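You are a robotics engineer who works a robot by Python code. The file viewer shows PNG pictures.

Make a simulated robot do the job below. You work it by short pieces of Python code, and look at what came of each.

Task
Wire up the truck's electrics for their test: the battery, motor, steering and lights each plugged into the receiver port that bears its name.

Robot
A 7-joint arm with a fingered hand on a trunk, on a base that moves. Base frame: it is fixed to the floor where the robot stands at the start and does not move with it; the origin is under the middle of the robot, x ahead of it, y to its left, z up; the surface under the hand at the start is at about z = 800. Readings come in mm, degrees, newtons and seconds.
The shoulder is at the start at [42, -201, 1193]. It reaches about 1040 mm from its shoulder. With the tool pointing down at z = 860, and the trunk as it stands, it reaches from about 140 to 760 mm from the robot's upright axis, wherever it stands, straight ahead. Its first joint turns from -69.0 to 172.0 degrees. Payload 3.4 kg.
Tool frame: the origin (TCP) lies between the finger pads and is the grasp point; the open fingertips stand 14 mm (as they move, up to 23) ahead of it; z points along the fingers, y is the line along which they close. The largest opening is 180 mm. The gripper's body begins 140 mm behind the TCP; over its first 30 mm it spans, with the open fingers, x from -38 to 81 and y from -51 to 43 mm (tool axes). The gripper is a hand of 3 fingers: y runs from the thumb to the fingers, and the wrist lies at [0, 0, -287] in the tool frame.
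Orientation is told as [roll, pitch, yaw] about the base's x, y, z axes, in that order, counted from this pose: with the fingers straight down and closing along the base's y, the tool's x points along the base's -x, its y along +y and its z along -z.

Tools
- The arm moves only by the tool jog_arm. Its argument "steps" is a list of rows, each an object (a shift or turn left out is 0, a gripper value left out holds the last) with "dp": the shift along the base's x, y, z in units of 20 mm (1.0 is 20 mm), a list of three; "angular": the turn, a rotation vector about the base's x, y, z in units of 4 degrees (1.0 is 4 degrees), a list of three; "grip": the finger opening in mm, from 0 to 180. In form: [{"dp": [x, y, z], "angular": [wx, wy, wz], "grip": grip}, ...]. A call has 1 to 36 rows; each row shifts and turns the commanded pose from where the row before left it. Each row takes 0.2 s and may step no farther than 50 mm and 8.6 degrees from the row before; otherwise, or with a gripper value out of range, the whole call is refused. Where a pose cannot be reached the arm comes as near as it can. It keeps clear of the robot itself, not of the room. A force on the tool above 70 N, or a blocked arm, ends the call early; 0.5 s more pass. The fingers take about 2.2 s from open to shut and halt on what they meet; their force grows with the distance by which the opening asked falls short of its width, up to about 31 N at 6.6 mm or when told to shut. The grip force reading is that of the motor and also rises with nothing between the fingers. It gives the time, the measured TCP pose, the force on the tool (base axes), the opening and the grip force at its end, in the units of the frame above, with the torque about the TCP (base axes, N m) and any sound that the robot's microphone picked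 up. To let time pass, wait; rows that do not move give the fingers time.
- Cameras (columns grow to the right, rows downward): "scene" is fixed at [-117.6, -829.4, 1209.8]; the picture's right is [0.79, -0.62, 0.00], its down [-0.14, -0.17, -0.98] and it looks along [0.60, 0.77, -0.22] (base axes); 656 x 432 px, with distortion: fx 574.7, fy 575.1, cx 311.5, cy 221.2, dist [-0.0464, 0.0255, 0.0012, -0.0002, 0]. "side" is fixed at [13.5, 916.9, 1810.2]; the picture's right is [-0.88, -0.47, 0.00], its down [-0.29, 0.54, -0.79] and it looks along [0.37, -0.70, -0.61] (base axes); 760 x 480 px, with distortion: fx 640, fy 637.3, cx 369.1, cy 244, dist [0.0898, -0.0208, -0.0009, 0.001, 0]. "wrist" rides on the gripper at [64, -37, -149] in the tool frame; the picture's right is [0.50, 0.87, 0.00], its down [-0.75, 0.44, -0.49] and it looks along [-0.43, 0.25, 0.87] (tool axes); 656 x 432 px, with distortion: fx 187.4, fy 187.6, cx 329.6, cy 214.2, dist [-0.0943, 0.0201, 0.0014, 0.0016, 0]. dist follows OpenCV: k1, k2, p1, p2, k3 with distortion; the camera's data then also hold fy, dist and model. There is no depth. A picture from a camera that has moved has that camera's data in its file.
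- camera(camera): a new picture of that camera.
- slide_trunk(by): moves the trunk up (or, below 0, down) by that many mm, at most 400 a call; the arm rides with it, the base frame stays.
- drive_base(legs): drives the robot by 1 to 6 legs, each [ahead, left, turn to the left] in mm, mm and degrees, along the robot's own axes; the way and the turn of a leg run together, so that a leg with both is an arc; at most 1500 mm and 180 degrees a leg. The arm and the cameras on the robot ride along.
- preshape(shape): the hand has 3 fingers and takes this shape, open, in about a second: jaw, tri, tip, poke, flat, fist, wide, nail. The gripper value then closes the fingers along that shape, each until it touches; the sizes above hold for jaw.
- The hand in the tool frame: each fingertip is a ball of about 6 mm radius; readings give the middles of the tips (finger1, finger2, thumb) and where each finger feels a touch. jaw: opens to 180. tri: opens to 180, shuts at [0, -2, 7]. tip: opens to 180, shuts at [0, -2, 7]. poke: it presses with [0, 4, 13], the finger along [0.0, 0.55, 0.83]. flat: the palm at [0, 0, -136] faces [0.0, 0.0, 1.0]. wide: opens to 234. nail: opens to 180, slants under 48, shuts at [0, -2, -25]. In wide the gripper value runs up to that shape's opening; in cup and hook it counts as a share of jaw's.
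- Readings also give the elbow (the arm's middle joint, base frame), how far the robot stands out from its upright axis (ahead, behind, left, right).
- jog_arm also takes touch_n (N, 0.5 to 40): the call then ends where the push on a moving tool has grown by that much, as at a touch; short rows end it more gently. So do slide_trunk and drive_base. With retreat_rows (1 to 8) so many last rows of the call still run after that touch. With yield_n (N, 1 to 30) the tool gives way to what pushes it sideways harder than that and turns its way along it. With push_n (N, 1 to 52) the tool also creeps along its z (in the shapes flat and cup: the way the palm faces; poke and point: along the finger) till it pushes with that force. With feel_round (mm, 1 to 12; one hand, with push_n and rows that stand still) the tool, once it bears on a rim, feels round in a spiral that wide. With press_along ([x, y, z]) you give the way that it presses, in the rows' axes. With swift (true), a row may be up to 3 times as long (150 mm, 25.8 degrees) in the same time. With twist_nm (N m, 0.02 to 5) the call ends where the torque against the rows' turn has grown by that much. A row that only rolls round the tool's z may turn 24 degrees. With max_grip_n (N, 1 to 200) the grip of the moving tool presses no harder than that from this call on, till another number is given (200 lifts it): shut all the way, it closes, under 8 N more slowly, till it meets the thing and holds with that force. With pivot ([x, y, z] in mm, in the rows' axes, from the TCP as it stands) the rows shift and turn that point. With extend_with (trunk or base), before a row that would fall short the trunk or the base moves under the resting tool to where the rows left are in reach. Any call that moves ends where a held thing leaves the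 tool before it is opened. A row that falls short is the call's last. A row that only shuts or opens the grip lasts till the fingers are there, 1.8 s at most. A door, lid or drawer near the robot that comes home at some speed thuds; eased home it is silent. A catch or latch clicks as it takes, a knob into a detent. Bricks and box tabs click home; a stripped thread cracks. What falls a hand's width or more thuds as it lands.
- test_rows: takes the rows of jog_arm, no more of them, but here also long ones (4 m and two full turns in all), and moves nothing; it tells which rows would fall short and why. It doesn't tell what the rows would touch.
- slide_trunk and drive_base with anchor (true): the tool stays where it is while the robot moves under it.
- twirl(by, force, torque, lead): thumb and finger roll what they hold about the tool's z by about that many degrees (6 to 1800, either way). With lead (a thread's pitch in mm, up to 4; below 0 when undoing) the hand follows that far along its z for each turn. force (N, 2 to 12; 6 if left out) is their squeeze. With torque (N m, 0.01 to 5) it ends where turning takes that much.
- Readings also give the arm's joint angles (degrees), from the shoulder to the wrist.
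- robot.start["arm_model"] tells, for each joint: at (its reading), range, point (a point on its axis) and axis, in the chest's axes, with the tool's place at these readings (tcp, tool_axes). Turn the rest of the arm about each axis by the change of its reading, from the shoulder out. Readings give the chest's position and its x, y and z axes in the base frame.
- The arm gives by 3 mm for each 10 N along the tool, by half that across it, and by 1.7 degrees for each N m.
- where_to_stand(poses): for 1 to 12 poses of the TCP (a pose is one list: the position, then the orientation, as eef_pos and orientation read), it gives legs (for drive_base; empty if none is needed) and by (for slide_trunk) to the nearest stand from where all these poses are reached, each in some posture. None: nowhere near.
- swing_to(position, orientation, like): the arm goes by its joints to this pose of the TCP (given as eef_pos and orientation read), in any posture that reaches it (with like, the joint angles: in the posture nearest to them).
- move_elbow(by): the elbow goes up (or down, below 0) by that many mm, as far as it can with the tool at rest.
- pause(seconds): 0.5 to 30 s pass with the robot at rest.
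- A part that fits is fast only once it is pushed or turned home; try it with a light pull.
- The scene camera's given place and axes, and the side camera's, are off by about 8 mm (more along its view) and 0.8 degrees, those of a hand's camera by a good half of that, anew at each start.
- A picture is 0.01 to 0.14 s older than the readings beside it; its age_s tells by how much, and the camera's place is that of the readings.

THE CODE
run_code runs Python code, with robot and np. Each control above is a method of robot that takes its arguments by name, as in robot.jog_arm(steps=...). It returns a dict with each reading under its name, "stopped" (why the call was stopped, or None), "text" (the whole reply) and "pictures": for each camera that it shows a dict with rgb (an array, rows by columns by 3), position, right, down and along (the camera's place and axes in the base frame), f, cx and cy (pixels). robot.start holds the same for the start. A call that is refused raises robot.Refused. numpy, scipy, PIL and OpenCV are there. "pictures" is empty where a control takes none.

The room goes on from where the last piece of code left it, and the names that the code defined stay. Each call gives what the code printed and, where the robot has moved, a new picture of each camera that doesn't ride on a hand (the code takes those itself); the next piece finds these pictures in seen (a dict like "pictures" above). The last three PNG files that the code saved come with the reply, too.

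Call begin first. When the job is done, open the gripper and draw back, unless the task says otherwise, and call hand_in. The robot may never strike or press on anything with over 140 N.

Request:
begin()

```text
The code runs in /workdir/runs/start0.
time_s: 0.0
eef_pos: [383.4, -352.3, 1217.5]
orientation: [0.2, 0.1, -0.1]
ft_force: [-0.6, -0.1, -0.8]
torque: [0.03, 0.0, 0.01]
width: 179.9
grasp_force: 0.0
shape: jaw
fingertips: [[82.8, 47.6, 6.9], [-82.7, 47.9, 7.0], [0.2, -96.8, 6.9]]
joint angles: [9.0, 133.6, 9.3, 101.3, -44.7, 93.6, 104.6]
elbow: [52.6, -475.8, 1462.1]
trunk travel left (down, up): [-300.0, 242.0]
robot x, y, heading: [-1.8, 2.3, -0.1]
stands out: [476.0, 256.0, 239.0, 565.0]
chest position: [24.4, -6.0, 1193.5]
chest axes: [[0.9973, 0.0004, -0.0738], [0.0, 1.0, 0.0052], [0.0738, -0.0051, 0.9973]]
at 0 s; pictures: scene, side
```

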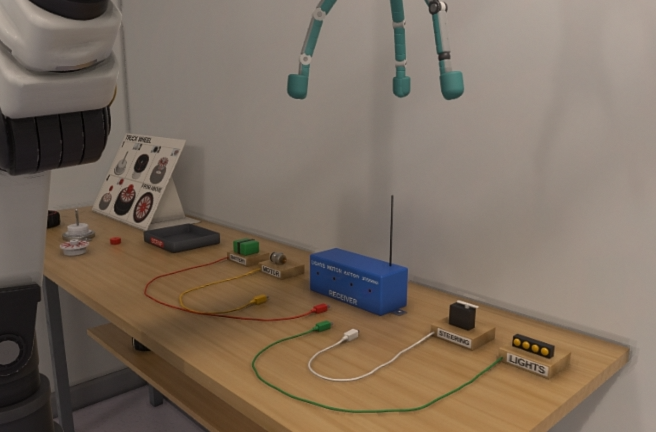

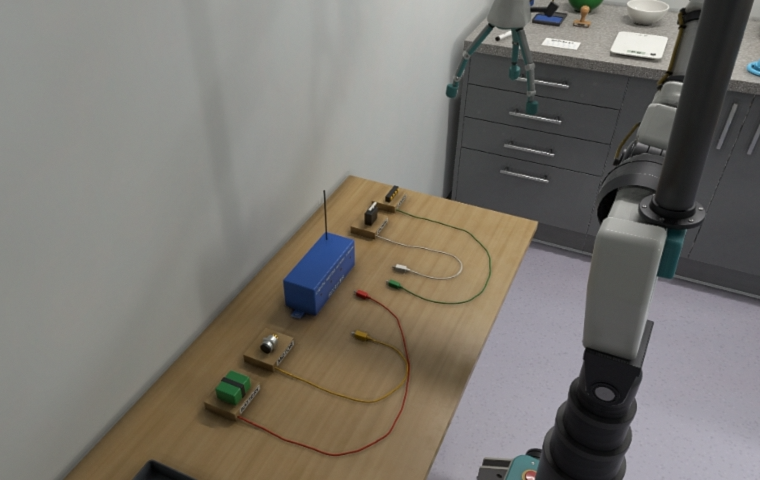

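```python
from PIL import Image
import cv2
print(robot.start.keys())
print(robot.start['arm_model'])
def save(name, rgb, box=None, s=1):
    im=Image.fromarray(np.asarray(rgb).astype(np.uint8))
    if box: im=im.crop(box)
    if s!=1: im=im.resize((int(im.width*s),int(im.height*s)),Image.LANCZOS)
    im.save(name)
P=robot.start['pictures']
for k in P: print(k,{a:b for a,b in P[k].items() if a!='rgb'})
save('a.png',P['scene']['rgb'],(200,200,480,400),4)
save('b.png',P['side']['rgb'],(190,170,510,470),3)
r=robot.camera(camera='wrist')
print(r['text'])
w=r['pictures']['wrist']; print({a:b for a,b in w.items() if a!='rgb'})
save('c.png',w['rgb'],None,2)
```

```text
dict_keys(['stopped', 'text', 'time_s', 'eef_pos', 'orientation', 'ft_force', 'torque', 'width', 'grasp_force', 'shape', 'fingertips', 'joint angles', 'elbow', 'trunk travel left (down, up)', 'robot x, y, heading', 'stands out', 'chest position', 'chest axes', 'pictures', 'arm_model'])
{'at': [9.05, 133.59, 9.27, 101.25, -44.66, 93.59, 104.6], 'range': [[-66.0, 170.0], [-23.0, 147.0], [-147.0, 147.0], [2.0, 144.0], [-164.0, 164.0], [-115.0, 115.0], [-172.0, 172.0]], 'point': [[17.8, -119.9, 1.1], [17.7, -194.8, 1.5], [5.1, -278.0, 80.5], [6.1, -468.6, 273.6], [117.7, -462.1, 311.9], [332.8, -337.3, 342.1], [336.9, -337.8, 287.3]], 'axis': [[-0.0004, -1.0, 0.0051], [-0.9873, -0.0004, -0.159], [-0.1099, -0.7207, 0.6844], [-0.2724, 0.6841, 0.6766], [0.959, 0.2506, 0.1328], [-0.2491, 0.9681, -0.0279], [0.0752, -0.0094, -0.9971]], 'slides': [False, False, False, False, False, False, False], 'tcp': [354.4, -340.0, 55.8], 'tool_axes': [[-0.9972, 0.0017, -0.0752], [0.0024, 1.0, -0.0092], [0.0752, -0.0094, -0.9971]]}
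scene {'position': array([-117.6, -829.4, 1209.8]), 'right': array([ 0.7867, -0.6173,  0.    ]), 'down': array([-0.1354, -0.1726, -0.9756]), 'along': array([ 0.6022,  0.7676, -0.2194]), 'f': 574.7, 'cx': 311.5, 'cy': 221.2, 'fy': 575.1, 'dist': array([-0.0464,  0.0255,  0.0012, -0.0002,  0.    ]), 'model': 'radial', 'age_s': 0.054}
wrist {'position': array([ 319.3, -388.5, 1366.3]), 'right': array([-4.980e-01,  8.672e-01, -1.000e-04]), 'down': array([0.7551, 0.4337, 0.4917]), 'along': array([ 0.4265,  0.2448, -0.8708]), 'f': 187.4, 'cx': 329.6, 'cy': 214.2, 'fy': 187.6, 'dist': array([-0.0943,  0.0201,  0.0014,  0.0016,  0.    ]), 'model': 'radial', 'age_s': 0.046}
side {'position': array([  13.5,  916.9, 1810.2]), 'right': array([-0.8824, -0.4704,  0.    ]), 'down': array([-0.287 ,  0.5383, -0.7924]), 'along': array([ 0.3728, -0.6992, -0.61  ]), 'f': 640.0, 'cx': 369.1, 'cy': 244.0, 'fy': 637.3, 'dist': array([ 0.0898, -0.0208, -0.0009,  0.001 ,  0.    ]), 'model': 'radial', 'age_s': 0.039}
taken
{'position': array([ 319.3, -388.5, 1366.3]), 'right': array([-4.980e-01,  8.672e-01, -1.000e-04]), 'down': array([0.7551, 0.4337, 0.4917]), 'along': array([ 0.4265,  0.2448, -0.8708]), 'f': 187.4, 'cx': 329.6, 'cy': 214.2, 'fy': 187.6, 'dist': array([-0.0943,  0.0201,  0.0014,  0.0016,  0.    ]), 'model': 'radial', 'age_s': 0.046}
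at 0 s; pictures: a.png, b.png, c.png
```

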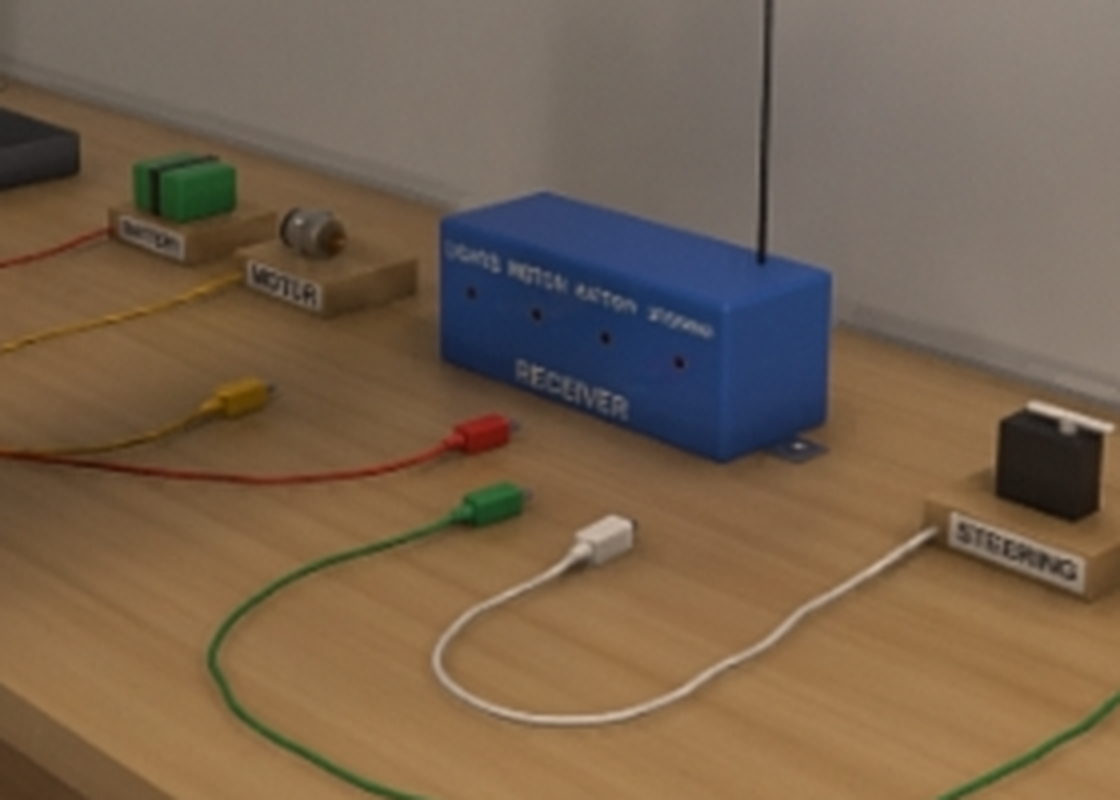

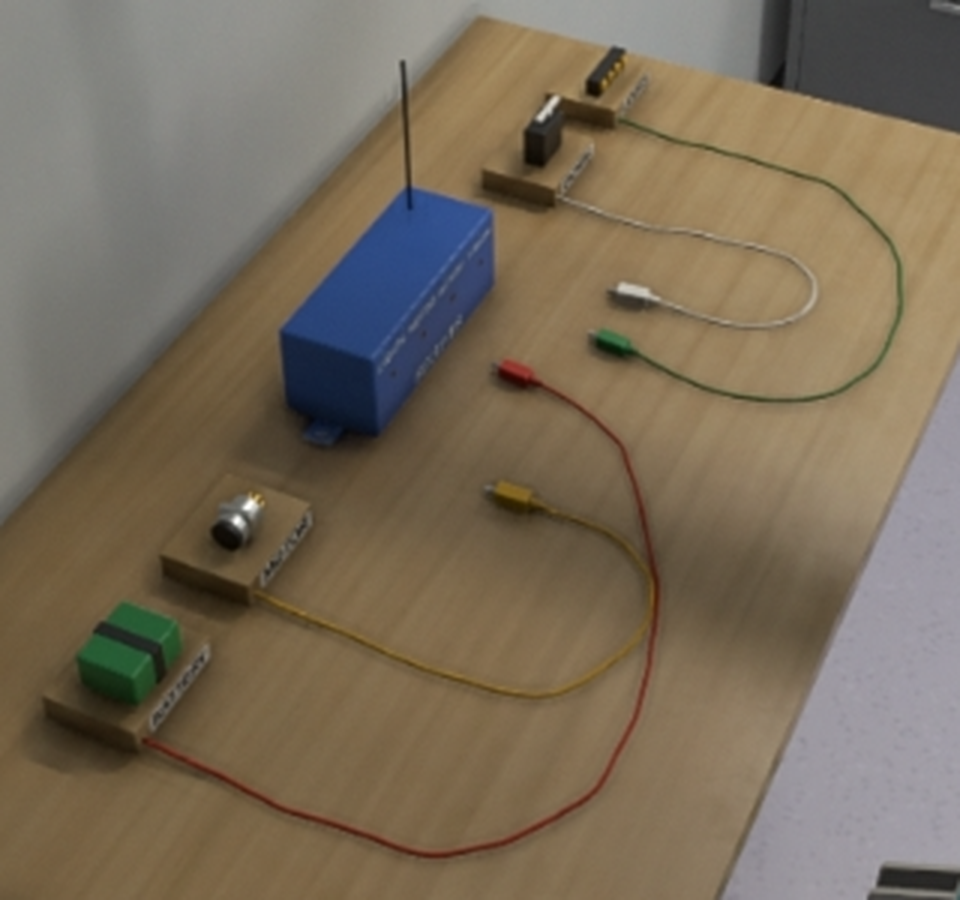

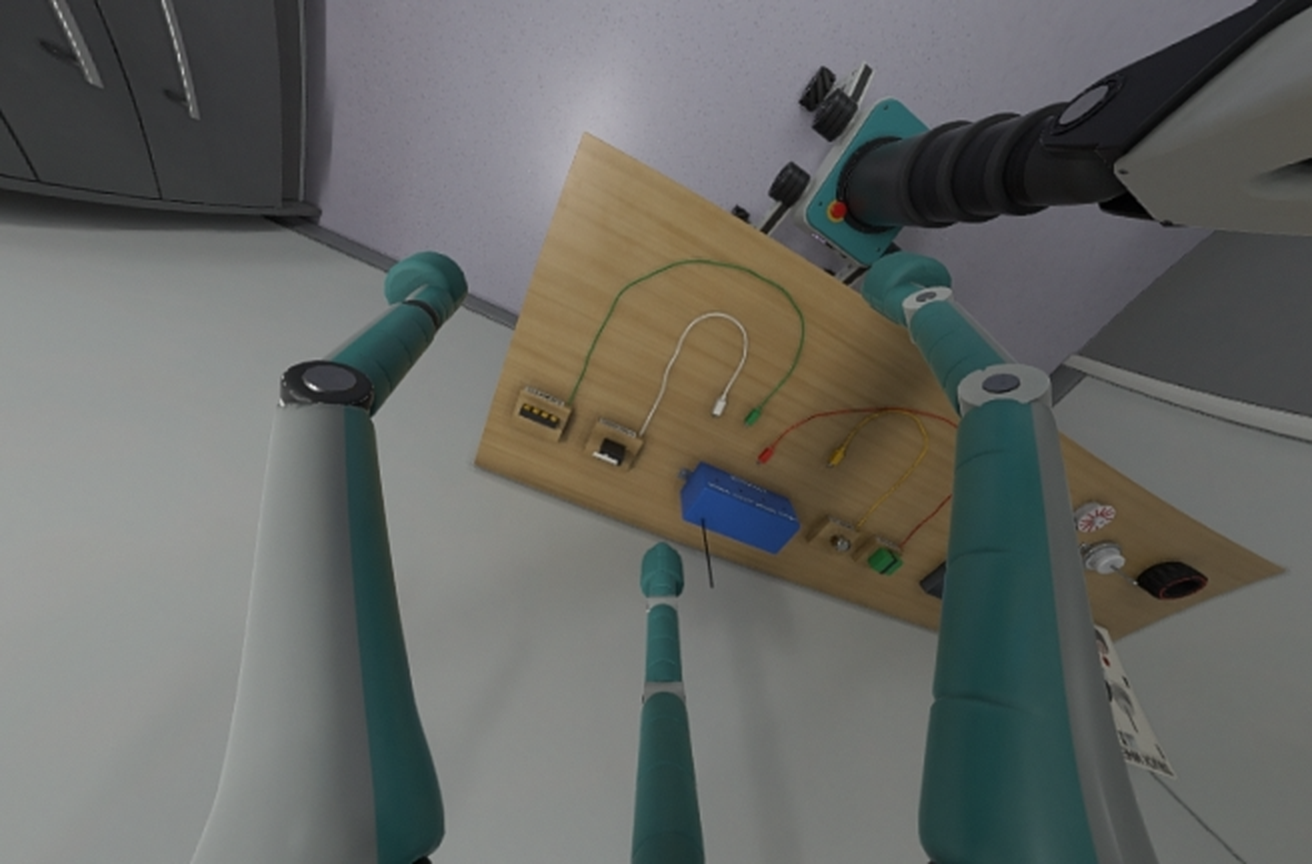

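```python
from scipy.spatial.transform import Rotation as Rot
def Kof(c): return np.array([[c['f'],0,c['cx']],[0,c['fy'],c['cy']],[0,0,1.]])
def Rof(c): return np.array([c['right'],c['down'],c['along']],float)
def ray(c,uv):
    p=cv2.undistortPointsIter(np.array([[uv]],float),Kof(c),np.array(c['dist'],float),None,None,(cv2.TERM_CRITERIA_COUNT|cv2.TERM_CRITERIA_EPS,100,1e-9))[0,0]
    d=Rof(c).T@np.array([p[0],p[1],1.]); return np.array(c['position'],float), d/np.linalg.norm(d)
def onz(c,uv,z):
    o,d=ray(c,uv); return o+d*(z-o[2])/d[2]
def proj(c,X):
    X=np.atleast_2d(np.array(X,float)); Y=(X-c['position'])@Rof(c).T
    return cv2.projectPoints(Y,np.zeros(3),np.zeros(3),Kof(c),np.array(c['dist'],float))[0][:,0]
def tri(obs):
    A=np.zeros((3,3));b=np.zeros(3);R=[]
    for c,uv in obs:
        o,d=ray(c,uv);M=np.eye(3)-np.outer(d,d);A+=M;b+=M@o;R.append((o,M))
    X=np.linalg.solve(A,b); return X,[round(float(np.linalg.norm(M@(X-o))),1) for o,M in R]
np.set_printoptions(precision=1,suppress=True,linewidth=150)
sc=P['scene'];sd=P['side']
A=lambda x,y:(200+x/4-.375,200+y/4-.375)
B=lambda x,y:(190+x/3-.33,170+y/3-.33)
C=lambda x,y:(x/2-.25,y/2-.25)
pts={'yel':(A(243,397),B(514,496),C(837,457)),'red':(A(482,433),B(516,373),C(766,455)),'grn':(A(494,503),B(612,343),C(753,416)),'wht':(A(605,539),B(632,294),C(719,406)),
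'boxTFL':(A(442,218),B(375,362),C(800,522)),'boxTFR':(A(727,305),B(494,211),None),'boxTBR':(A(831,272),B(411,188),C(682,516)),'boxTBL':(A(547,192),B(281,330),C(779,553)),'boxBFL':(A(442,358),B(378,432),None),'boxBFR':(A(722,461),B(494,283),C(700,462)),
'ant':((392,195),B(403,61),C(712,587)),
'p1':(A(471,293),B(394,373),None),'p2':(A(537,314),B(424,333),None),'p3':(A(605,338),B(453,297),None),'p4':(A(679,362),B(481,262),None)}
for k,v in pts.items():
    print(k,tri([(c,u) for c,u in zip((sc,sd,w),v) if u]), tri([(sc,v[0]),(sd,v[1])]))
```

```text
yel (array([477. ,  74.9, 814.7]), [12.1, 8.5, 4.5]) (array([474.5,  76.8, 816.3]), [10.1, 10.1])
red (array([537.7, -39.8, 815.8]), [12.7, 8.5, 5.8]) (array([535. , -36. , 817.9]), [10.1, 10.1])
grn (array([ 488.4, -107. ,  815.3]), [11.3, 8.5, 4.6]) (array([ 486.8, -103.4,  817. ]), [9.5, 9.5])
wht (array([ 500.4, -167. ,  816.4]), [12.0, 8.4, 5.1]) (array([ 498.5, -163.2,  817.9]), [9.8, 9.8])
boxTFL (array([594.7,  63.1, 884.6]), [12.4, 9.1, 8.3]) (array([592.3,  69.7, 889.2]), [9.2, 9.2])
boxTFR (array([ 604.3, -125.1,  889.9]), [9.0, 9.0]) (array([ 604.3, -125.1,  889.9]), [9.0, 9.0])
boxTBR (array([ 680.6, -127.6,  887.2]), [12.8, 7.7, 8.8]) (array([ 678.1, -120.3,  890.2]), [8.7, 8.7])
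boxTBL (array([670.6,  71.6, 888.2]), [11.8, 10.1, 4.3]) (array([668.9,  74.8, 890.4]), [10.5, 10.5])
boxBFL (array([593.5,  67.8, 815.1]), [11.8, 11.8]) (array([593.5,  67.8, 815.1]), [11.8, 11.8])
boxBFR (array([ 608.3, -130.7,  813. ]), [13.9, 7.6, 7.8]) (array([ 604.8, -125.5,  814.9]), [10.0, 10.0])
ant (array([ 664.2,  -97.6, 1027.8]), [14.0, 8.8, 7.9]) (array([ 661. ,  -91.2, 1030.1]), [10.4, 10.4])
p1 (array([592.8,  44.2, 856.2]), [10.8, 10.8]) (array([592.8,  44.2, 856.2]), [10.8, 10.8])
p2 (array([596.1,  -3.9, 856.9]), [10.8, 10.8]) (array([596.1,  -3.9, 856.9]), [10.8, 10.8])
p3 (array([598.6, -51.2, 856.5]), [10.6, 10.6]) (array([598.6, -51.2, 856.5]), [10.6, 10.6])
p4 (array([601.3, -99.1, 856.8]), [10.1, 10.1]) (array([601.3, -99.1, 856.8]), [10.1, 10.1])
at 0 s; pictures: none, as the robot has not moved
```

```python
R0=np.diag([-1.,1,-1])
def Rori(o): return Rot.from_euler('xyz',o,degrees=True).as_matrix()@R0
def oriR(R): return Rot.from_matrix(R@R0.T).as_euler('xyz',degrees=True)
S={'r':robot.start}
def st(r,pr=True):
    S['r']=r
    if pr: print('pos',r['eef_pos'],'ori',r['orientation'],'F',r['ft_force'],'T',r['torque'],'w',r['width'],'gf',r['grasp_force'],'stop',r['stopped'])
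    return r
def pose(): return np.array(S['r']['eef_pos'],float), Rori(S['r']['orientation'])
def rows_to(p,o=None,step=30,astep=6,grip=None,frm=None):
    p0,Rc=pose() if frm is None else frm
    d=np.array(p,float)-p0
    rv=np.zeros(3) if o is None else Rot.from_matrix(Rori(o)@Rc.T).as_rotvec(degrees=True)
    n=int(max(1,np.ceil(np.linalg.norm(d)/step),np.ceil(np.linalg.norm(rv)/astep)))
    rows=[{'dp':list(map(float,d/n/20)),'angular':list(map(float,rv/n/4))} for i in range(n)]
    if grip is not None:
        for r in rows: r['grip']=float(grip)
    return rows
def go(p,o=None,step=30,astep=6,grip=None,pr=True,**kw):
    rows=rows_to(p,o,step,astep,grip)
    while rows:
        r=robot.jog_arm(steps=rows[:36],**kw); rows=rows[36:]
        if r['stopped']: break
    return st(r,pr)
W=[]
def shot(name=None,s=2,box=None):
    c=robot.camera(camera='wrist')['pictures']['wrist']
    c['tcp'],c['R']=pose(); c['tips']=S['r']['fingertips']
    W.append(c)
    if name: save(name,c['rgb'],box,s)
    print('W',len(W)-1)
    return c
w['tcp'],w['R']=pose(); W.append(w)
print(robot.test_rows(steps=rows_to([470,-60,1000],[0,0,0]))['text'])
r=go([470,-60,1000],[0,0,0]); print(r['text'])
shot('a.png')
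```

```text
every row is in reach
fingertips at the last pose, as now bent (base frame): [[386.0, -11.0, 995.0], [552.0, -11.0, 995.0], [469.0, -155.0, 996.0]]
pos [469.9, -58.1, 1001.7] ori [-0.4, 0.0, -0.1] F [1.1, -0.2, -0.4] T [-0.03, 0.0, 0.0] w 179.9 gf 0.0 stop None
time_s: 4.0
eef_pos: [469.9, -58.1, 1001.7]
orientation: [-0.4, 0.0, -0.1]
ft_force: [1.1, -0.2, -0.4]
torque: [-0.03, 0.0, 0.0]
width: 179.9
grasp_force: 0.0
shape: jaw
fingertips: [[82.8, 47.6, 6.9], [-82.7, 47.9, 7.0], [0.2, -96.8, 6.9]]
joint angles: [-56.6, 147.2, 67.9, 103.8, -68.0, 80.0, 154.4]
elbow: [348.0, -383.2, 1342.6]
joints allow a turn about the tool's z of: [10.0, -320.0]
trunk travel left (down, up): [-300.0, 242.0]
robot x, y, heading: [-1.9, 2.3, -0.1]
stands out: [579.0, 256.0, 239.0, 467.0]
chest position: [25.8, -4.3, 1189.4]
chest axes: [[0.9969, 0.0003, -0.079], [0.0, 1.0, 0.0036], [0.079, -0.0036, 0.9969]]
W 1
at 4 s; pictures: scene, side, a.png
```

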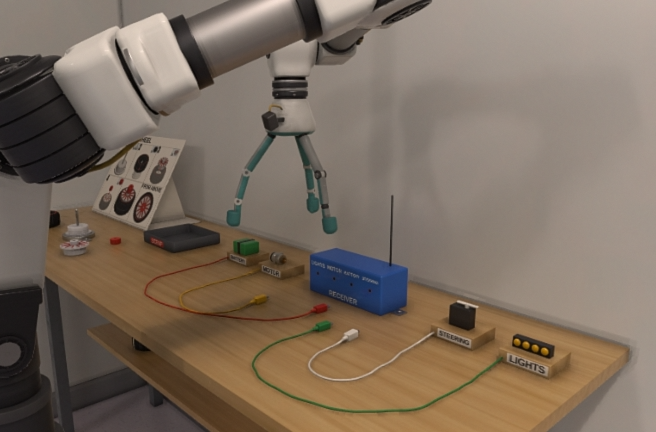

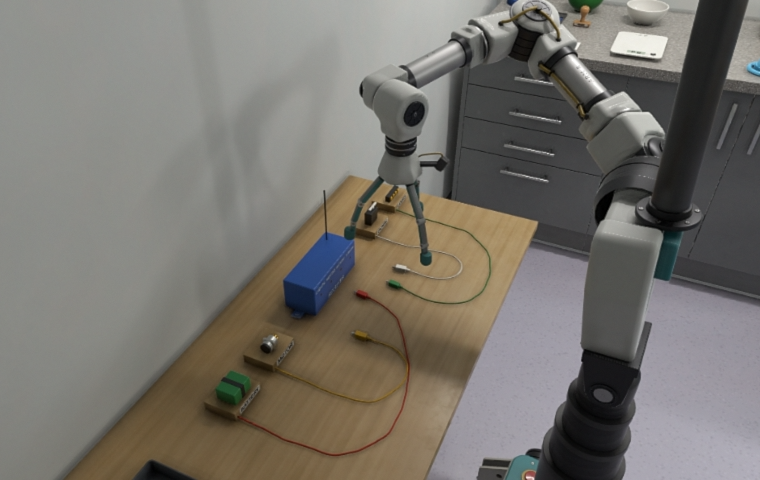

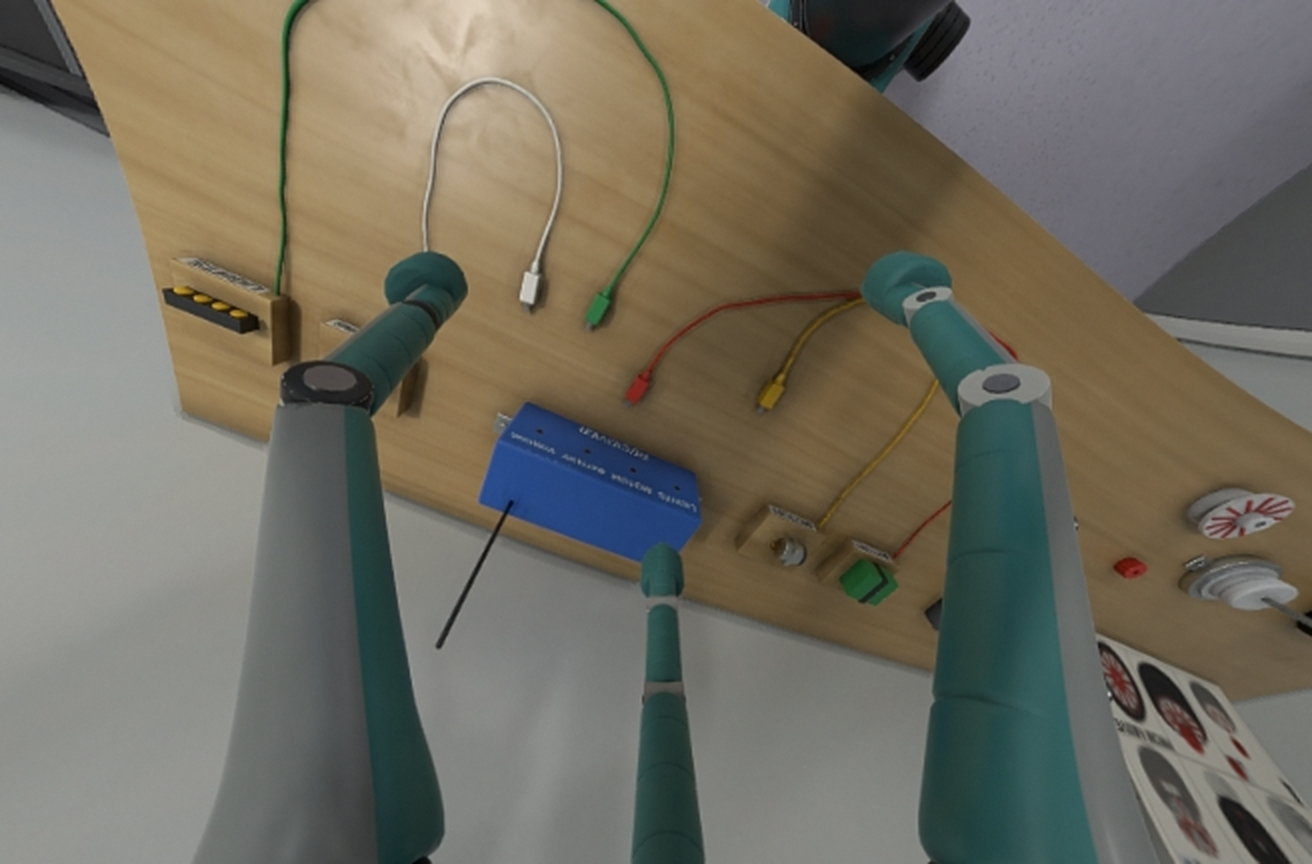

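```python
def grip(g,n=1,pr=True,**kw):
    r=robot.jog_arm(steps=[{'grip':float(g)}]*n,**kw); st(r,False)
    if pr: print('g',g,'w',r['width'],'gf',r['grasp_force'],r['fingertips'],r['stopped'])
    return r
for sh in ['jaw','tri','tip','nail']:
    r=robot.preshape(shape=sh); print(sh,r['width'],r['fingertips'])
    for g in [80,48,30,16,8,0]:
        grip(g)
        if g==16 and sh in('jaw','tip','nail'):
            c=robot.camera(camera='scene')['pictures']['scene']
            c2=shot()
            im=np.hstack([cv2.resize(c['rgb'][90:270,220:370],None,fx=4,fy=4,interpolation=cv2.INTER_CUBIC),cv2.resize(c2['rgb'][130:370,210:450],None,fx=3,fy=3,interpolation=cv2.INTER_CUBIC)])
            save(sh+'.png',im)
```

```text
jaw 179.9 [[82.8, 47.6, 6.9], [-82.7, 47.9, 7.0], [0.2, -96.8, 6.9]]
g 80 w 79.0 gf 0.1 [[39.2, 23.1, 8.3], [-38.9, 23.1, 8.0], [0.1, -47.1, 6.5]] None
g 48 w 47.0 gf 0.1 [[24.1, 13.8, 6.7], [-23.5, 14.7, 7.5], [0.1, -28.9, 7.4]] None
g 30 w 29.3 gf 0.0 [[17.2, 10.9, 7.5], [-18.1, 11.0, 6.5], [0.1, -21.9, 6.3]] None
g 16 w 16.4 gf 0.0 [[10.9, 7.1, 6.7], [-11.4, 7.0, 7.1], [0.3, -12.7, 7.4]] None
W 2
g 8 w 6.7 gf 0.1 [[5.9, 3.5, 6.4], [-5.9, 3.0, 5.7], [0.2, -8.0, 5.7]] None
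g 0 w 0.0 gf 31.4 [[3.7, 4.0, 6.7], [-3.4, 3.4, 6.0], [-0.5, -1.3, 4.6]] None
tri 179.4 [[77.4, 45.5, 9.6], [-81.3, 46.3, 9.4], [0.5, -92.5, 8.0]]
g 80 w 78.9 gf 0.1 [[40.1, 23.4, 7.2], [-39.5, 23.2, 7.8], [-0.2, -46.1, 6.7]] None
g 48 w 47.9 gf 0.0 [[26.4, 16.4, 7.0], [-25.6, 15.5, 7.2], [0.6, -30.8, 7.2]] None
g 30 w 30.0 gf 0.1 [[18.2, 10.4, 7.6], [-18.0, 10.2, 7.0], [-1.0, -20.9, 7.7]] None
g 16 w 14.9 gf 0.0 [[9.4, 5.7, 7.0], [-9.9, 6.5, 7.1], [-0.3, -11.5, 7.7]] None
g 8 w 8.7 gf 0.1 [[8.2, 4.7, 6.9], [-8.0, 4.3, 6.3], [0.5, -10.0, 7.2]] None
g 0 w 0.0 gf 31.0 [[3.4, 2.2, 7.5], [-3.5, 3.5, 7.4], [-0.4, -2.8, 4.6]] None
tip 178.2 [[78.0, 45.4, 9.9], [-79.3, 46.2, 8.9], [0.1, -92.5, 8.6]]
g 80 w 78.8 gf 0.1 [[38.8, 22.6, 7.0], [-40.2, 22.5, 8.2], [0.2, -46.1, 7.7]] None
g 48 w 47.1 gf 0.1 [[25.2, 15.1, 6.8], [-26.5, 15.3, 7.3], [0.5, -29.9, 7.5]] None
g 30 w 30.1 gf 0.0 [[17.6, 10.9, 6.9], [-17.5, 10.6, 7.2], [0.9, -21.0, 7.0]] None
g 16 w 14.8 gf 0.1 [[12.1, 6.9, 6.6], [-11.6, 6.8, 6.7], [1.1, -13.9, 7.7]] None
W 3
g 8 w 7.3 gf 0.0 [[8.1, 4.7, 7.7], [-8.4, 4.6, 6.4], [0.1, -9.6, 6.5]] None
g 0 w 0.0 gf 31.8 [[2.9, 3.4, 6.6], [-2.8, 4.6, 6.9], [0.6, -1.6, 4.9]] None
nail 179.1 [[78.2, 45.2, 7.8], [-80.0, 46.3, 9.3], [-0.4, -92.7, 8.1]]
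g 80 w 79.4 gf 0.0 [[40.0, 23.7, 7.4], [-40.1, 22.8, 6.6], [0.3, -46.4, 7.5]] None
g 48 w 47.4 gf 0.1 [[26.6, 14.7, -24.2], [-25.6, 15.1, -25.7], [-0.5, -30.1, -24.8]] None
g 30 w 29.6 gf 0.1 [[16.8, 10.2, -24.6], [-17.4, 11.2, -25.6], [0.1, -20.4, -24.8]] None
g 16 w 15.0 gf 0.0 [[12.0, 6.5, -25.0], [-11.8, 6.5, -25.0], [0.4, -13.8, -24.6]] None
W 4
g 8 w 7.1 gf 0.0 [[8.5, 5.3, -24.0], [-8.3, 5.0, -24.3], [-0.3, -9.9, -25.1]] None
g 0 w 0.1 gf 31.3 [[3.7, 1.9, -26.0], [-4.4, 1.9, -25.6], [0.1, -4.6, -26.6]] None
at 40 s; pictures: scene, side, jaw.png, tip.png, nail.png
```

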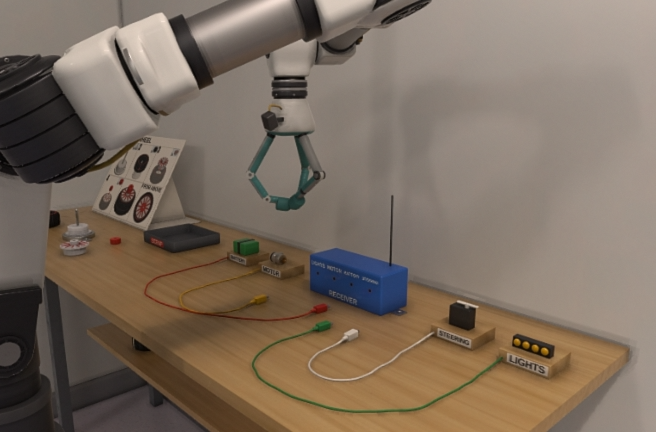

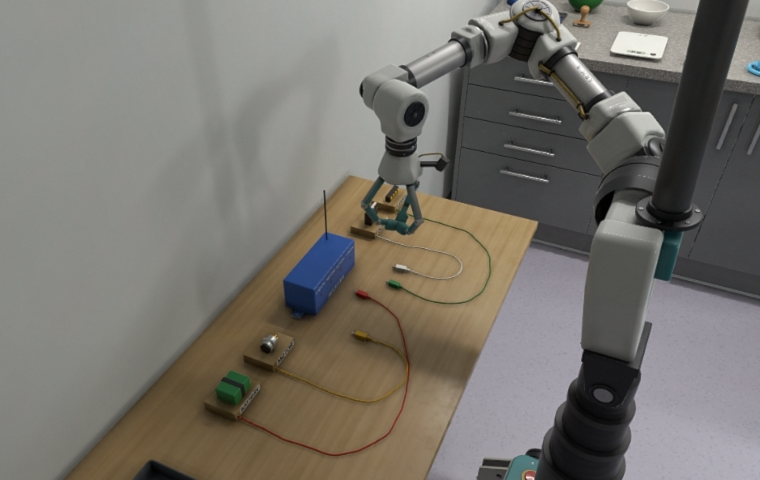

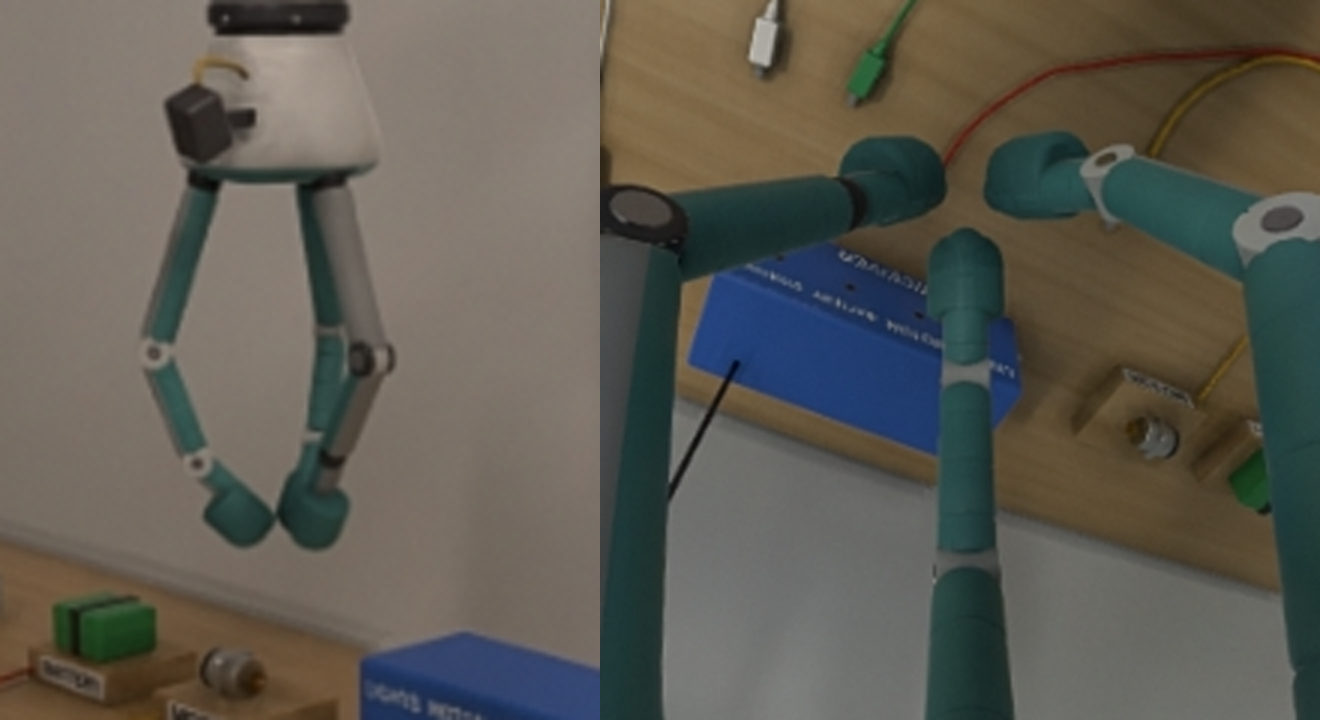

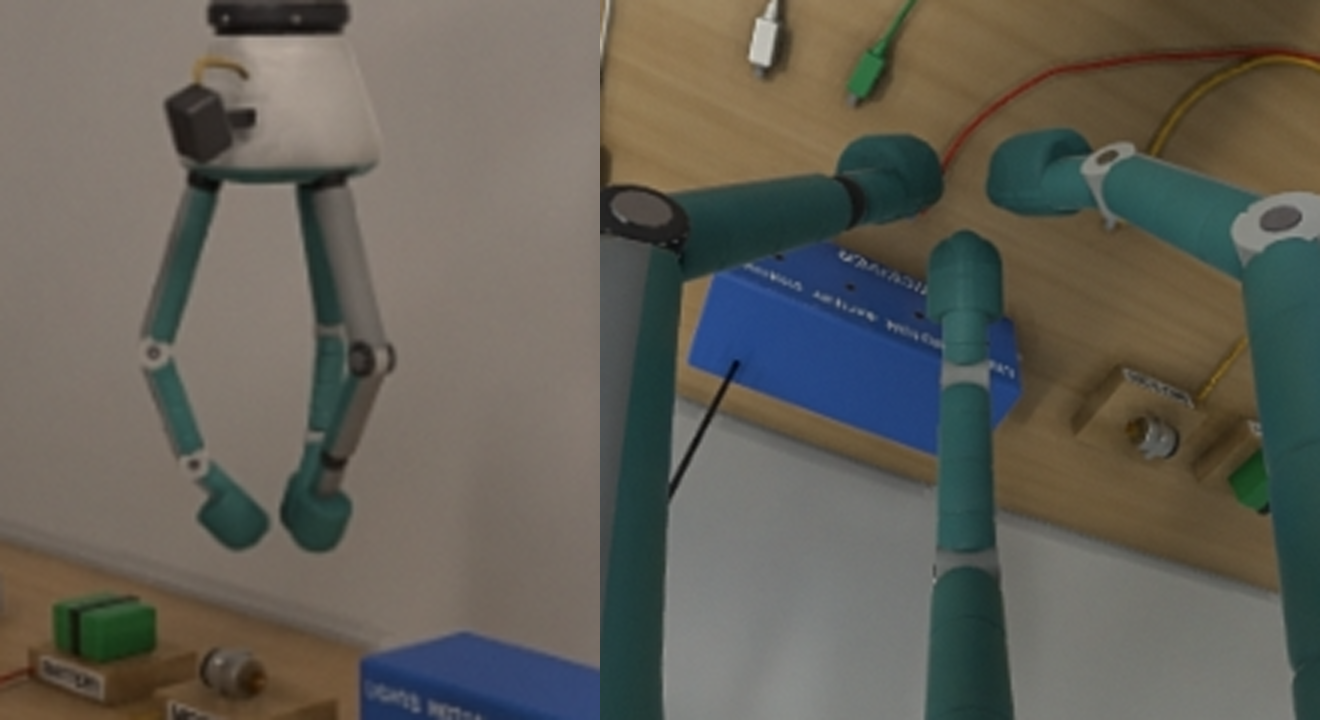

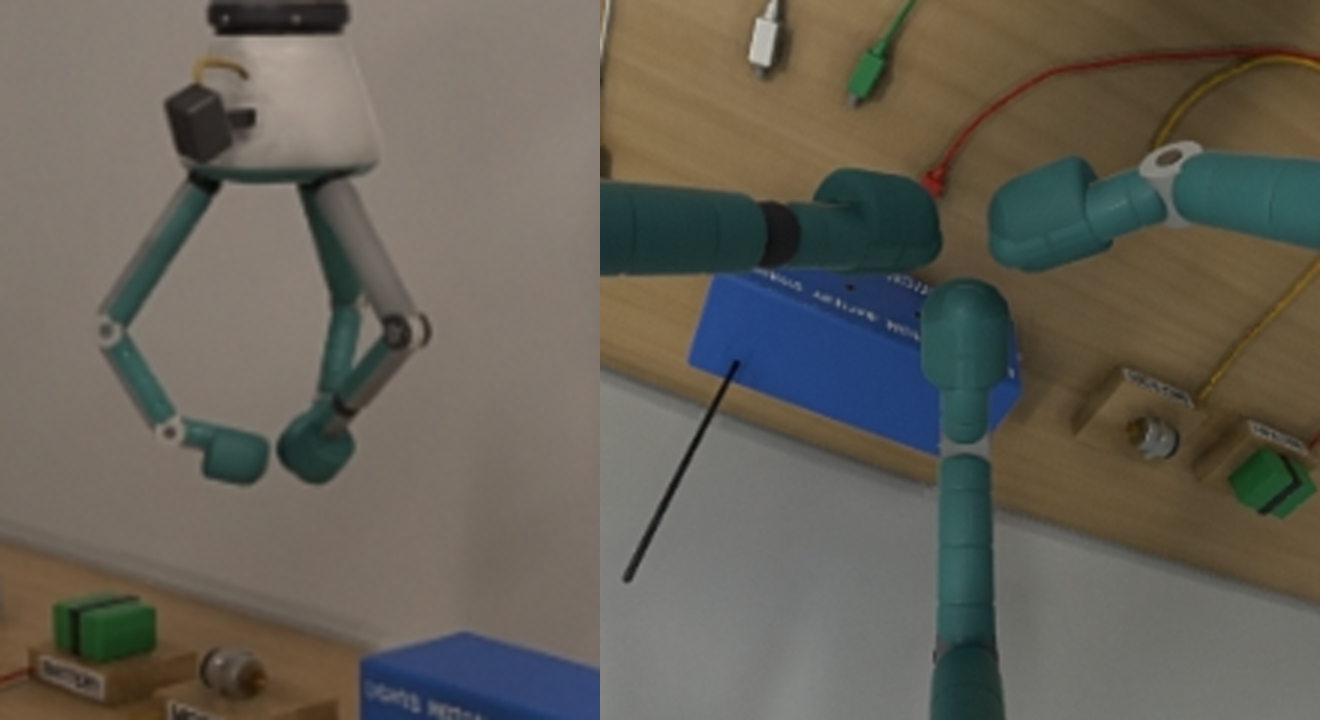

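```python
robot.preshape(shape='jaw'); grip(180)
def Rt(th,spin=-30,head=0):
    return Rot.from_euler('z',head,degrees=True).as_matrix()@Rot.from_euler('y',-th,degrees=True).as_matrix()@Rot.from_euler('z',spin,degrees=True).as_matrix()@R0
def ot(th,spin=-30,head=0): return oriR(Rt(th,spin,head))
for p,o in [([480,75,810],ot(45)),([490,-165,810],ot(45)),([570,45,850],ot(45)),([570,-100,850],ot(45)),([570,-100,850],ot(75)),([570,45,850],ot(75)),([480,75,810],ot(0))]:
    print(p,o,robot.test_rows(steps=rows_to(p,o))['text'])
print(robot.where_to_stand(poses=[[480,75,810]+list(ot(45)),[490,-165,810]+list(ot(45)),[570,45,850]+list(ot(45)),[570,-100,850]+list(ot(75))])['text'])
for k,(c,u) in {'edge1':(sd,(538,222)),'edge2':(sd,(428,479)),'c':(sd,(352,176))}.items(): print(k,onz(c,u,800))
print(onz(w,C(585,133),800),onz(w,C(1286,570),800),onz(w,C(474,463),800))
```

```text
g 180 w 179.8 gf 0.1 [[83.6, 47.9, 7.0], [-83.1, 47.5, 6.4], [-0.3, -96.4, 7.6]] None
[480, 75, 810] [ 26.6 -37.8 -39.2] would fall short: row 3, 4, 5, 6, 7, 8, 9 (row 3: joint 1, 2, 7 at its end (1 is at the shoulder); short by 27.0 mm and 6.0 degrees; another posture of the arm reaches the last pose; with extend_with the robot looks for a place from which the rows are in reach)
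fingertips at the last pose, as now bent (base frame): [[450.0, 157.0, 771.0], [552.0, 74.0, 874.0], [451.0, -11.0, 771.0]]
[490, -165, 810] [ 26.6 -37.8 -39.2] would fall short: row 4, 5, 6, 7, 8, 9 (row 4: joint 2, 7 at its end (1 is at the shoulder); short by 24.0 mm and 6.0 degrees; another posture of the arm reaches the last pose; with extend_with the robot looks for a place from which the rows are in reach)
fingertips at the last pose, as now bent (base frame): [[459.0, -83.0, 771.0], [562.0, -166.0, 874.0], [461.0, -251.0, 771.0]]
[570, 45, 850] [ 26.6 -37.8 -39.2] would fall short: row 3, 4, 5, 6, 7, 8, 9 (row 3: joint 1, 2, 7 at its end (1 is at the shoulder); short by 12.0 mm and 3.0 degrees; another posture of the arm reaches the last pose; with extend_with the robot looks for a place from which the rows are in reach)
fingertips at the last pose, as now bent (base frame): [[540.0, 126.0, 811.0], [642.0, 43.0, 913.0], [541.0, -41.0, 810.0]]
[570, -100, 850] [ 26.6 -37.8 -39.2] would fall short: row 4, 5, 6, 7, 8, 9 (row 4: joint 2, 7 at its end (1 is at the shoulder); short by 17.0 mm and 5.0 degrees; another posture of the arm reaches the last pose; with extend_with the robot looks for a place from which the rows are in reach)
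fingertips at the last pose, as now bent (base frame): [[540.0, -19.0, 811.0], [642.0, -102.0, 913.0], [541.0, -186.0, 810.0]]
[570, -100, 850] [ 61.8 -56.8 -65.9] would fall short: row 4, 5, 6, 7, 8, 9, 10, 11, 12, 13, 14 (row 4: joint 2, 7 at its end (1 is at the shoulder); short by 7.0 mm and 3.0 degrees; another posture of the arm reaches the last pose; with extend_with the robot looks for a place from which the rows are in reach)
fingertips at the last pose, as now bent (base frame): [[563.0, -19.0, 802.0], [600.0, -102.0, 942.0], [564.0, -186.0, 802.0]]
[570, 45, 850] [ 61.8 -56.8 -65.9] would fall short: row 4, 5, 6, 7, 8, 9, 10, 11, 12, 13, 14 (row 4: joint 2, 7 at its end (1 is at the shoulder); short by 16.0 mm and 6.0 degrees; another posture of the arm reaches the last pose; with extend_with the robot looks for a place from which the rows are in reach)
fingertips at the last pose, as now bent (base frame): [[563.0, 127.0, 802.0], [600.0, 44.0, 942.0], [564.0, -41.0, 802.0]]
[480, 75, 810] [  0.   0. -30.] would fall short: row 1, 2, 3, 4, 5, 6, 7, 8 (row 1: joint 1, 2 at its end (1 is at the shoulder); short by 10.0 mm and 1.0 degrees; another posture of the arm reaches the last pose; with extend_with the robot looks for a place from which the rows are in reach)
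fingertips at the last pose, as now bent (base frame): [[430.0, 157.0, 803.0], [575.0, 73.0, 803.0], [431.0, -11.0, 802.0]]
legs: []
by: 0.0
edge1 [ 275.9 -540.5  800. ]
edge2 [224.8 303.7 800. ]
c [ 834.1 -513.2  800. ]
[ 273.8 -523.4  800. ] [ 176.  1286.2  800. ] [ 834.  -495.6  800. ]
at 41 s; pictures: scene, side
```

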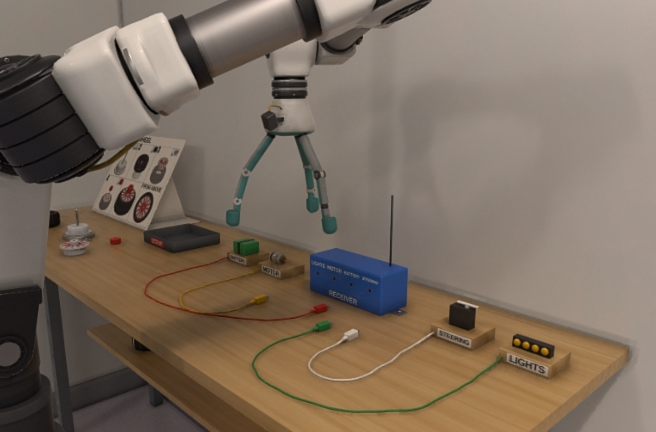

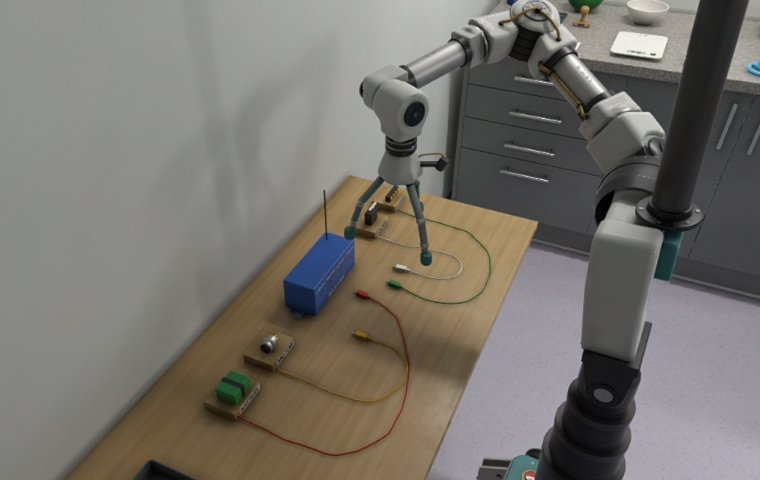

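```python
from scipy.optimize import least_squares
AM=robot.start['arm_model']
at=np.array(AM['at']);rng=np.array(AM['range']);PT=np.array(AM['point']);AX=np.array(AM['axis']);AX/=np.linalg.norm(AX,axis=1)[:,None]
def fk(q,cp,ca,full=False):
    R=np.eye(3);t=np.zeros(3);J=[]
    for i in range(7):
        J.append(R@PT[i]+t)
        Ri=Rot.from_rotvec(AX[i]*np.radians(q[i]-at[i])).as_matrix()
        t=t+R@(PT[i]-Ri@PT[i]);R=R@Ri
    Cc=np.array(ca).T
    p=Cc@(R@np.array(AM['tcp'])+t)+cp; Rr=Cc@R@np.array(AM['tool_axes']).T
    if full: return p,Rr,np.array([Cc@j+cp for j in J])
    return p,Rr
r=S['r'];cp=np.array(r['chest position']);ca=np.array(r['chest axes'])
print(fk(r['joint angles'],cp,ca),r['eef_pos'])
mid=rng.mean(1);half=(rng[:,1]-rng[:,0])/2
def ik(p,R,cp,ca,q0,wt=3):
    def f(q):
        a,b=fk(q,cp,ca)
        return np.r_[a-p,Rot.from_matrix(b@R.T).as_rotvec()*300,wt*((q-mid)/half)**3]
    s=least_squares(f,np.clip(q0,rng[:,0]+1,rng[:,1]-1),bounds=(rng[:,0],rng[:,1]),max_nfev=60)
    return s.x,np.linalg.norm(s.fun[:6])
rs=np.random.RandomState(0)
for off in [(0,0,0),(-80,170,0),(-80,170,100)]:
    print('off',off)
    sols=[]
    for k in range(14):
        q,e=ik(np.array([540,-30,830]),Rt(45),cp+off,ca,mid+half*rs.uniform(-.8,.8,7))
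        if e<2 and not any(np.abs(q-s).max()<10 for s in sols): sols.append(q)
    for q in sols: print(q,'elbow',fk(q,cp+off,ca,True)[2][3],'margin',np.min(half-np.abs(q-mid)).round())
```

```text
(array([ 466.1,  -53. , 1002. ]), array([[-1.,  0.,  0.],
       [ 0.,  1., -0.],
       [-0., -0., -1.]])) [470.5, -57.0, 1001.7]
off (0, 0, 0)
[  3.9  -7.9 -15.3 133.9 163.8  90.2 125.4] elbow [  71.  -138.3  808.6] margin 0.0
[ 11.9   4.4 -44.9 126.5 -22.8 -95.  -22. ] elbow [ 115.7 -206.7  809.7] margin 18.0
[ 106.    20.7 -121.2  123.6 -141.2   77.6 -121.9] elbow [ 408.7 -309.4 1246.9] margin 20.0
off (-80, 170, 0)
[ 45.   55.4 -69.2 127.5  13.3 -73.4  14.3] elbow [ 130.1 -329.  1012.3] margin 16.0
[ 33.1  49.5 -54.2 127.2  11.8 -77.    4.5] elbow [ 109.1 -304.8  961.6] margin 17.0
[ 100.7   53.7 -115.4  118.4 -145.2   58.7 -152.8] elbow [ 214.4 -321.8 1203.3] margin 19.0
[-62.  137.3  22.  126.7   8.6 -52.6  68.2] elbow [ 241.9 -280.7 1278.9] margin 4.0
[ 18.9  32.4 -32.9 126.3   6.5 -83.3 -16.2] elbow [  72.7 -221.2  872.5] margin 18.0
off (-80, 170, 100)
[ 26.2  46.7 -57.6 116.2   1.6 -65.2   7.8] elbow [  84.5 -290.8 1032.4] margin 28.0
[  14.3   34.8  -19.1  112.7 -164.    67.5  150.5] elbow [  48.6 -240.4  977.3] margin 0.0
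[ 12.   31.5 -35.4 115.7  -0.8 -68.3 -13.7] elbow [  33.9 -214.7  957.8] margin 28.0
at 41 s; pictures: none, as the robot has not moved
```

```python
poses=[([480,75,810],Rt(45)),([490,-165,810],Rt(45)),([570,45,850],Rt(45)),([570,-100,850],Rt(45)),([570,-100,850],Rt(75)),([570,45,850],Rt(75)),([480,75,810],Rt(0)),([480,-160,810],Rt(0,0)),([480,-50,1000],Rt(0,0)),([480,-50,1000],Rt(30)),([570,-50,850],Rt(45,90)),([570,-50,850],Rt(45,-150))]
for off in [(-80,170,100),(-130,170,60),(-160,200,0)]:
    print(off)
    for p,R in poses:
        q,e=ik(np.array(p),R,cp+off,ca,np.array([30,50,-55,110,0,-65,5.]))
        print(p,q,round(e),'elb',fk(q,cp+off,ca,True)[2][3],'m',np.min(half-np.abs(q-mid)).round())
```

```text
(-80, 170, 100)
[480, 75, 810] [ 12.6  27.1 -51.5 117.3 -14.4 -75.   -0.9] 0 elb [  33.7 -182.5  941.7] m 27.0
[490, -165, 810] [ 18.4  68.8 -58.3 116.8  -1.4 -44.8  20.1] 0 elb [  19.5 -378.1 1133.8] m 27.0
[570, 45, 850] [ 33.8  36.1 -61.7 112.2   2.  -73.3   7. ] 0 elb [ 137.5 -233.2 1011.4] m 32.0
[570, -100, 850] [ 30.8  55.2 -57.4 113.9  10.3 -57.4   6.4] 0 elb [  86.2 -329.8 1080.5] m 30.0
[570, -100, 850] [  9.2  47.6 -44.7  97.6 -55.1 -36.2  46. ] 0 elb [   9.1 -298.3 1016.1] m 46.0
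[570, 45, 850] [ 12.   29.4 -49.4  97.7 -53.2 -46.2  28.9] 0 elb [  29.8 -197.1  947.8] m 46.0
[480, 75, 810] [ 75.8  34.8 -95.4 103.7  71.  -78.3  11.6] 0 elb [ 278.9 -222.5 1179.6] m 37.0
[480, -160, 810] [ 68.3  58.1 -84.9 102.5  72.7 -76.3 -44.1] 0 elb [ 171.6 -338.7 1190.4] m 39.0
[480, -50, 1000] [100.4  52.2 -97.7 113.8  92.2 -85.7 -28.7] 0 elb [ 223.2 -313.4 1312.5] m 29.0
[480, -50, 1000] [ 76.1  64.9 -83.9 138.1  48.  -80.3  15.8] 0 elb [ 146.7 -363.9 1232.3] m 6.0
[570, -50, 850] [  46.6   54.5  -78.1  114.4    7.9  -60.2 -100.7] 0 elb [ 135.1 -324.5 1109.4] m 30.0
[570, -50, 850] [ 12.9  23.9 -25.4 113.3   2.4 -70.6  93.5] 0 elb [  44.5 -172.8  939.9] m 31.0
(-130, 170, 60)
[480, 75, 810] [ 24.3  29.1 -55.1 116.1  -5.5 -78.8   1. ] 0 elb [  49.5 -193.7  927.4] m 28.0
[490, -165, 810] [ 26.   66.1 -56.2 116.   10.6 -48.5   9.9] 0 elb [  -3.8 -370.3 1088.7] m 28.0
[570, 45, 850] [ 48.5  37.9 -70.4 108.7  11.6 -72.4  10.9] 0 elb [ 144.9 -242.1 1025.4] m 35.0
[570, -100, 850] [ 41.4  53.4 -60.4 110.   18.5 -59.2   2.5] 0 elb [  77.3 -321.6 1057.8] m 34.0
[570, -100, 850] [ 16.4  46.2 -45.2  97.4 -43.5 -35.6  35.6] 0 elb [  -6.  -291.5  977.6] m 47.0
[570, 45, 850] [ 24.6  32.8 -58.   97.5 -42.7 -51.   28.6] 0 elb [  45.9 -215.2  937.8] m 47.0
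[480, 75, 810] [ 81.9  31.5 -95.7  95.8  78.  -79.    6. ] 0 elb [ 249.3 -202.6 1171.4] m 36.0
[480, -160, 810] [ 76.8  53.5 -88.1  94.5  78.6 -78.6 -48.1] 0 elb [ 156.4 -319.2 1173.5] m 36.0
[480, -50, 1000] [105.3  46.5 -98.8 102.5  97.1 -87.5 -34.7] 0 elb [ 197.  -286.  1298.8] m 28.0
[480, -50, 1000] [ 82.5  60.6 -82.  130.3  55.9 -81.4  10.9] 0 elb [ 125.8 -348.8 1209.3] m 14.0
[570, -50, 850] [  56.5   52.6  -80.8  110.7   16.6  -60.2 -104.1] 0 elb [ 120.7 -315.6 1094.5] m 33.0
[570, -50, 850] [ 23.6  26.6 -29.6 109.1   8.2 -73.5  96. ] 0 elb [  55.  -187.7  926.7] m 35.0
(-160, 200, 0)
[480, 75, 810] [ 46.9  42.7 -72.3 120.7   9.6 -78.9  15.1] 0 elb [  95.4 -237.6  971.9] m 23.0
[490, -165, 810] [ 33.3  69.6 -54.5 116.7  23.1 -49.5   2.3] 0 elb [ -23.8 -350.8 1060. ] m 27.0
[570, 45, 850] [ 59.8  42.8 -74.4 109.6  21.9 -71.4  10.6] 0 elb [ 137.9 -237.8 1024.1] m 34.0
[570, -100, 850] [ 50.8  56.6 -61.8 109.1  28.8 -59.7  -2. ] 0 elb [  64.3 -304.7 1038. ] m 35.0
[570, -100, 850] [ 20.7  49.6 -42.7 101.  -29.9 -35.4  25.4] 0 elb [ -19.5 -278.4  940.9] m 43.0
[570, 45, 850] [ 24.1  31.9 -47.7 102.3 -32.4 -49.1  14. ] 0 elb [  18.1 -182.5  877.2] m 42.0
[480, 75, 810] [ 89.2  33.  -96.3  92.9  85.2 -81.1   0.5] 0 elb [ 221.7 -181.6 1155. ] m 34.0
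[480, -160, 810] [ 85.5  52.9 -90.7  88.5  84.9 -82.  -54.1] 0 elb [ 137.6 -286.7 1149.1] m 33.0
[480, -50, 1000] [ 111.6   44.5 -100.1   93.   102.3  -91.4  -42.4] 0 elb [ 168.2 -246.  1271.6] m 24.0
[480, -50, 1000] [ 92.7  61.4 -83.  124.3  65.7 -81.3   3.9] 0 elb [  95.5 -321.5 1187. ] m 20.0
[570, -50, 850] [  66.    55.5  -82.3  110.4   26.9  -59.3 -109.1] 0 elb [  99.9 -298.4 1077.2] m 34.0
[570, -50, 850] [ 32.9  33.5 -32.  108.7  17.9 -76.3  97.9] 0 elb [  64.8 -197.4  911.9] m 35.0
at 41 s; pictures: none, as the robot has not moved
```

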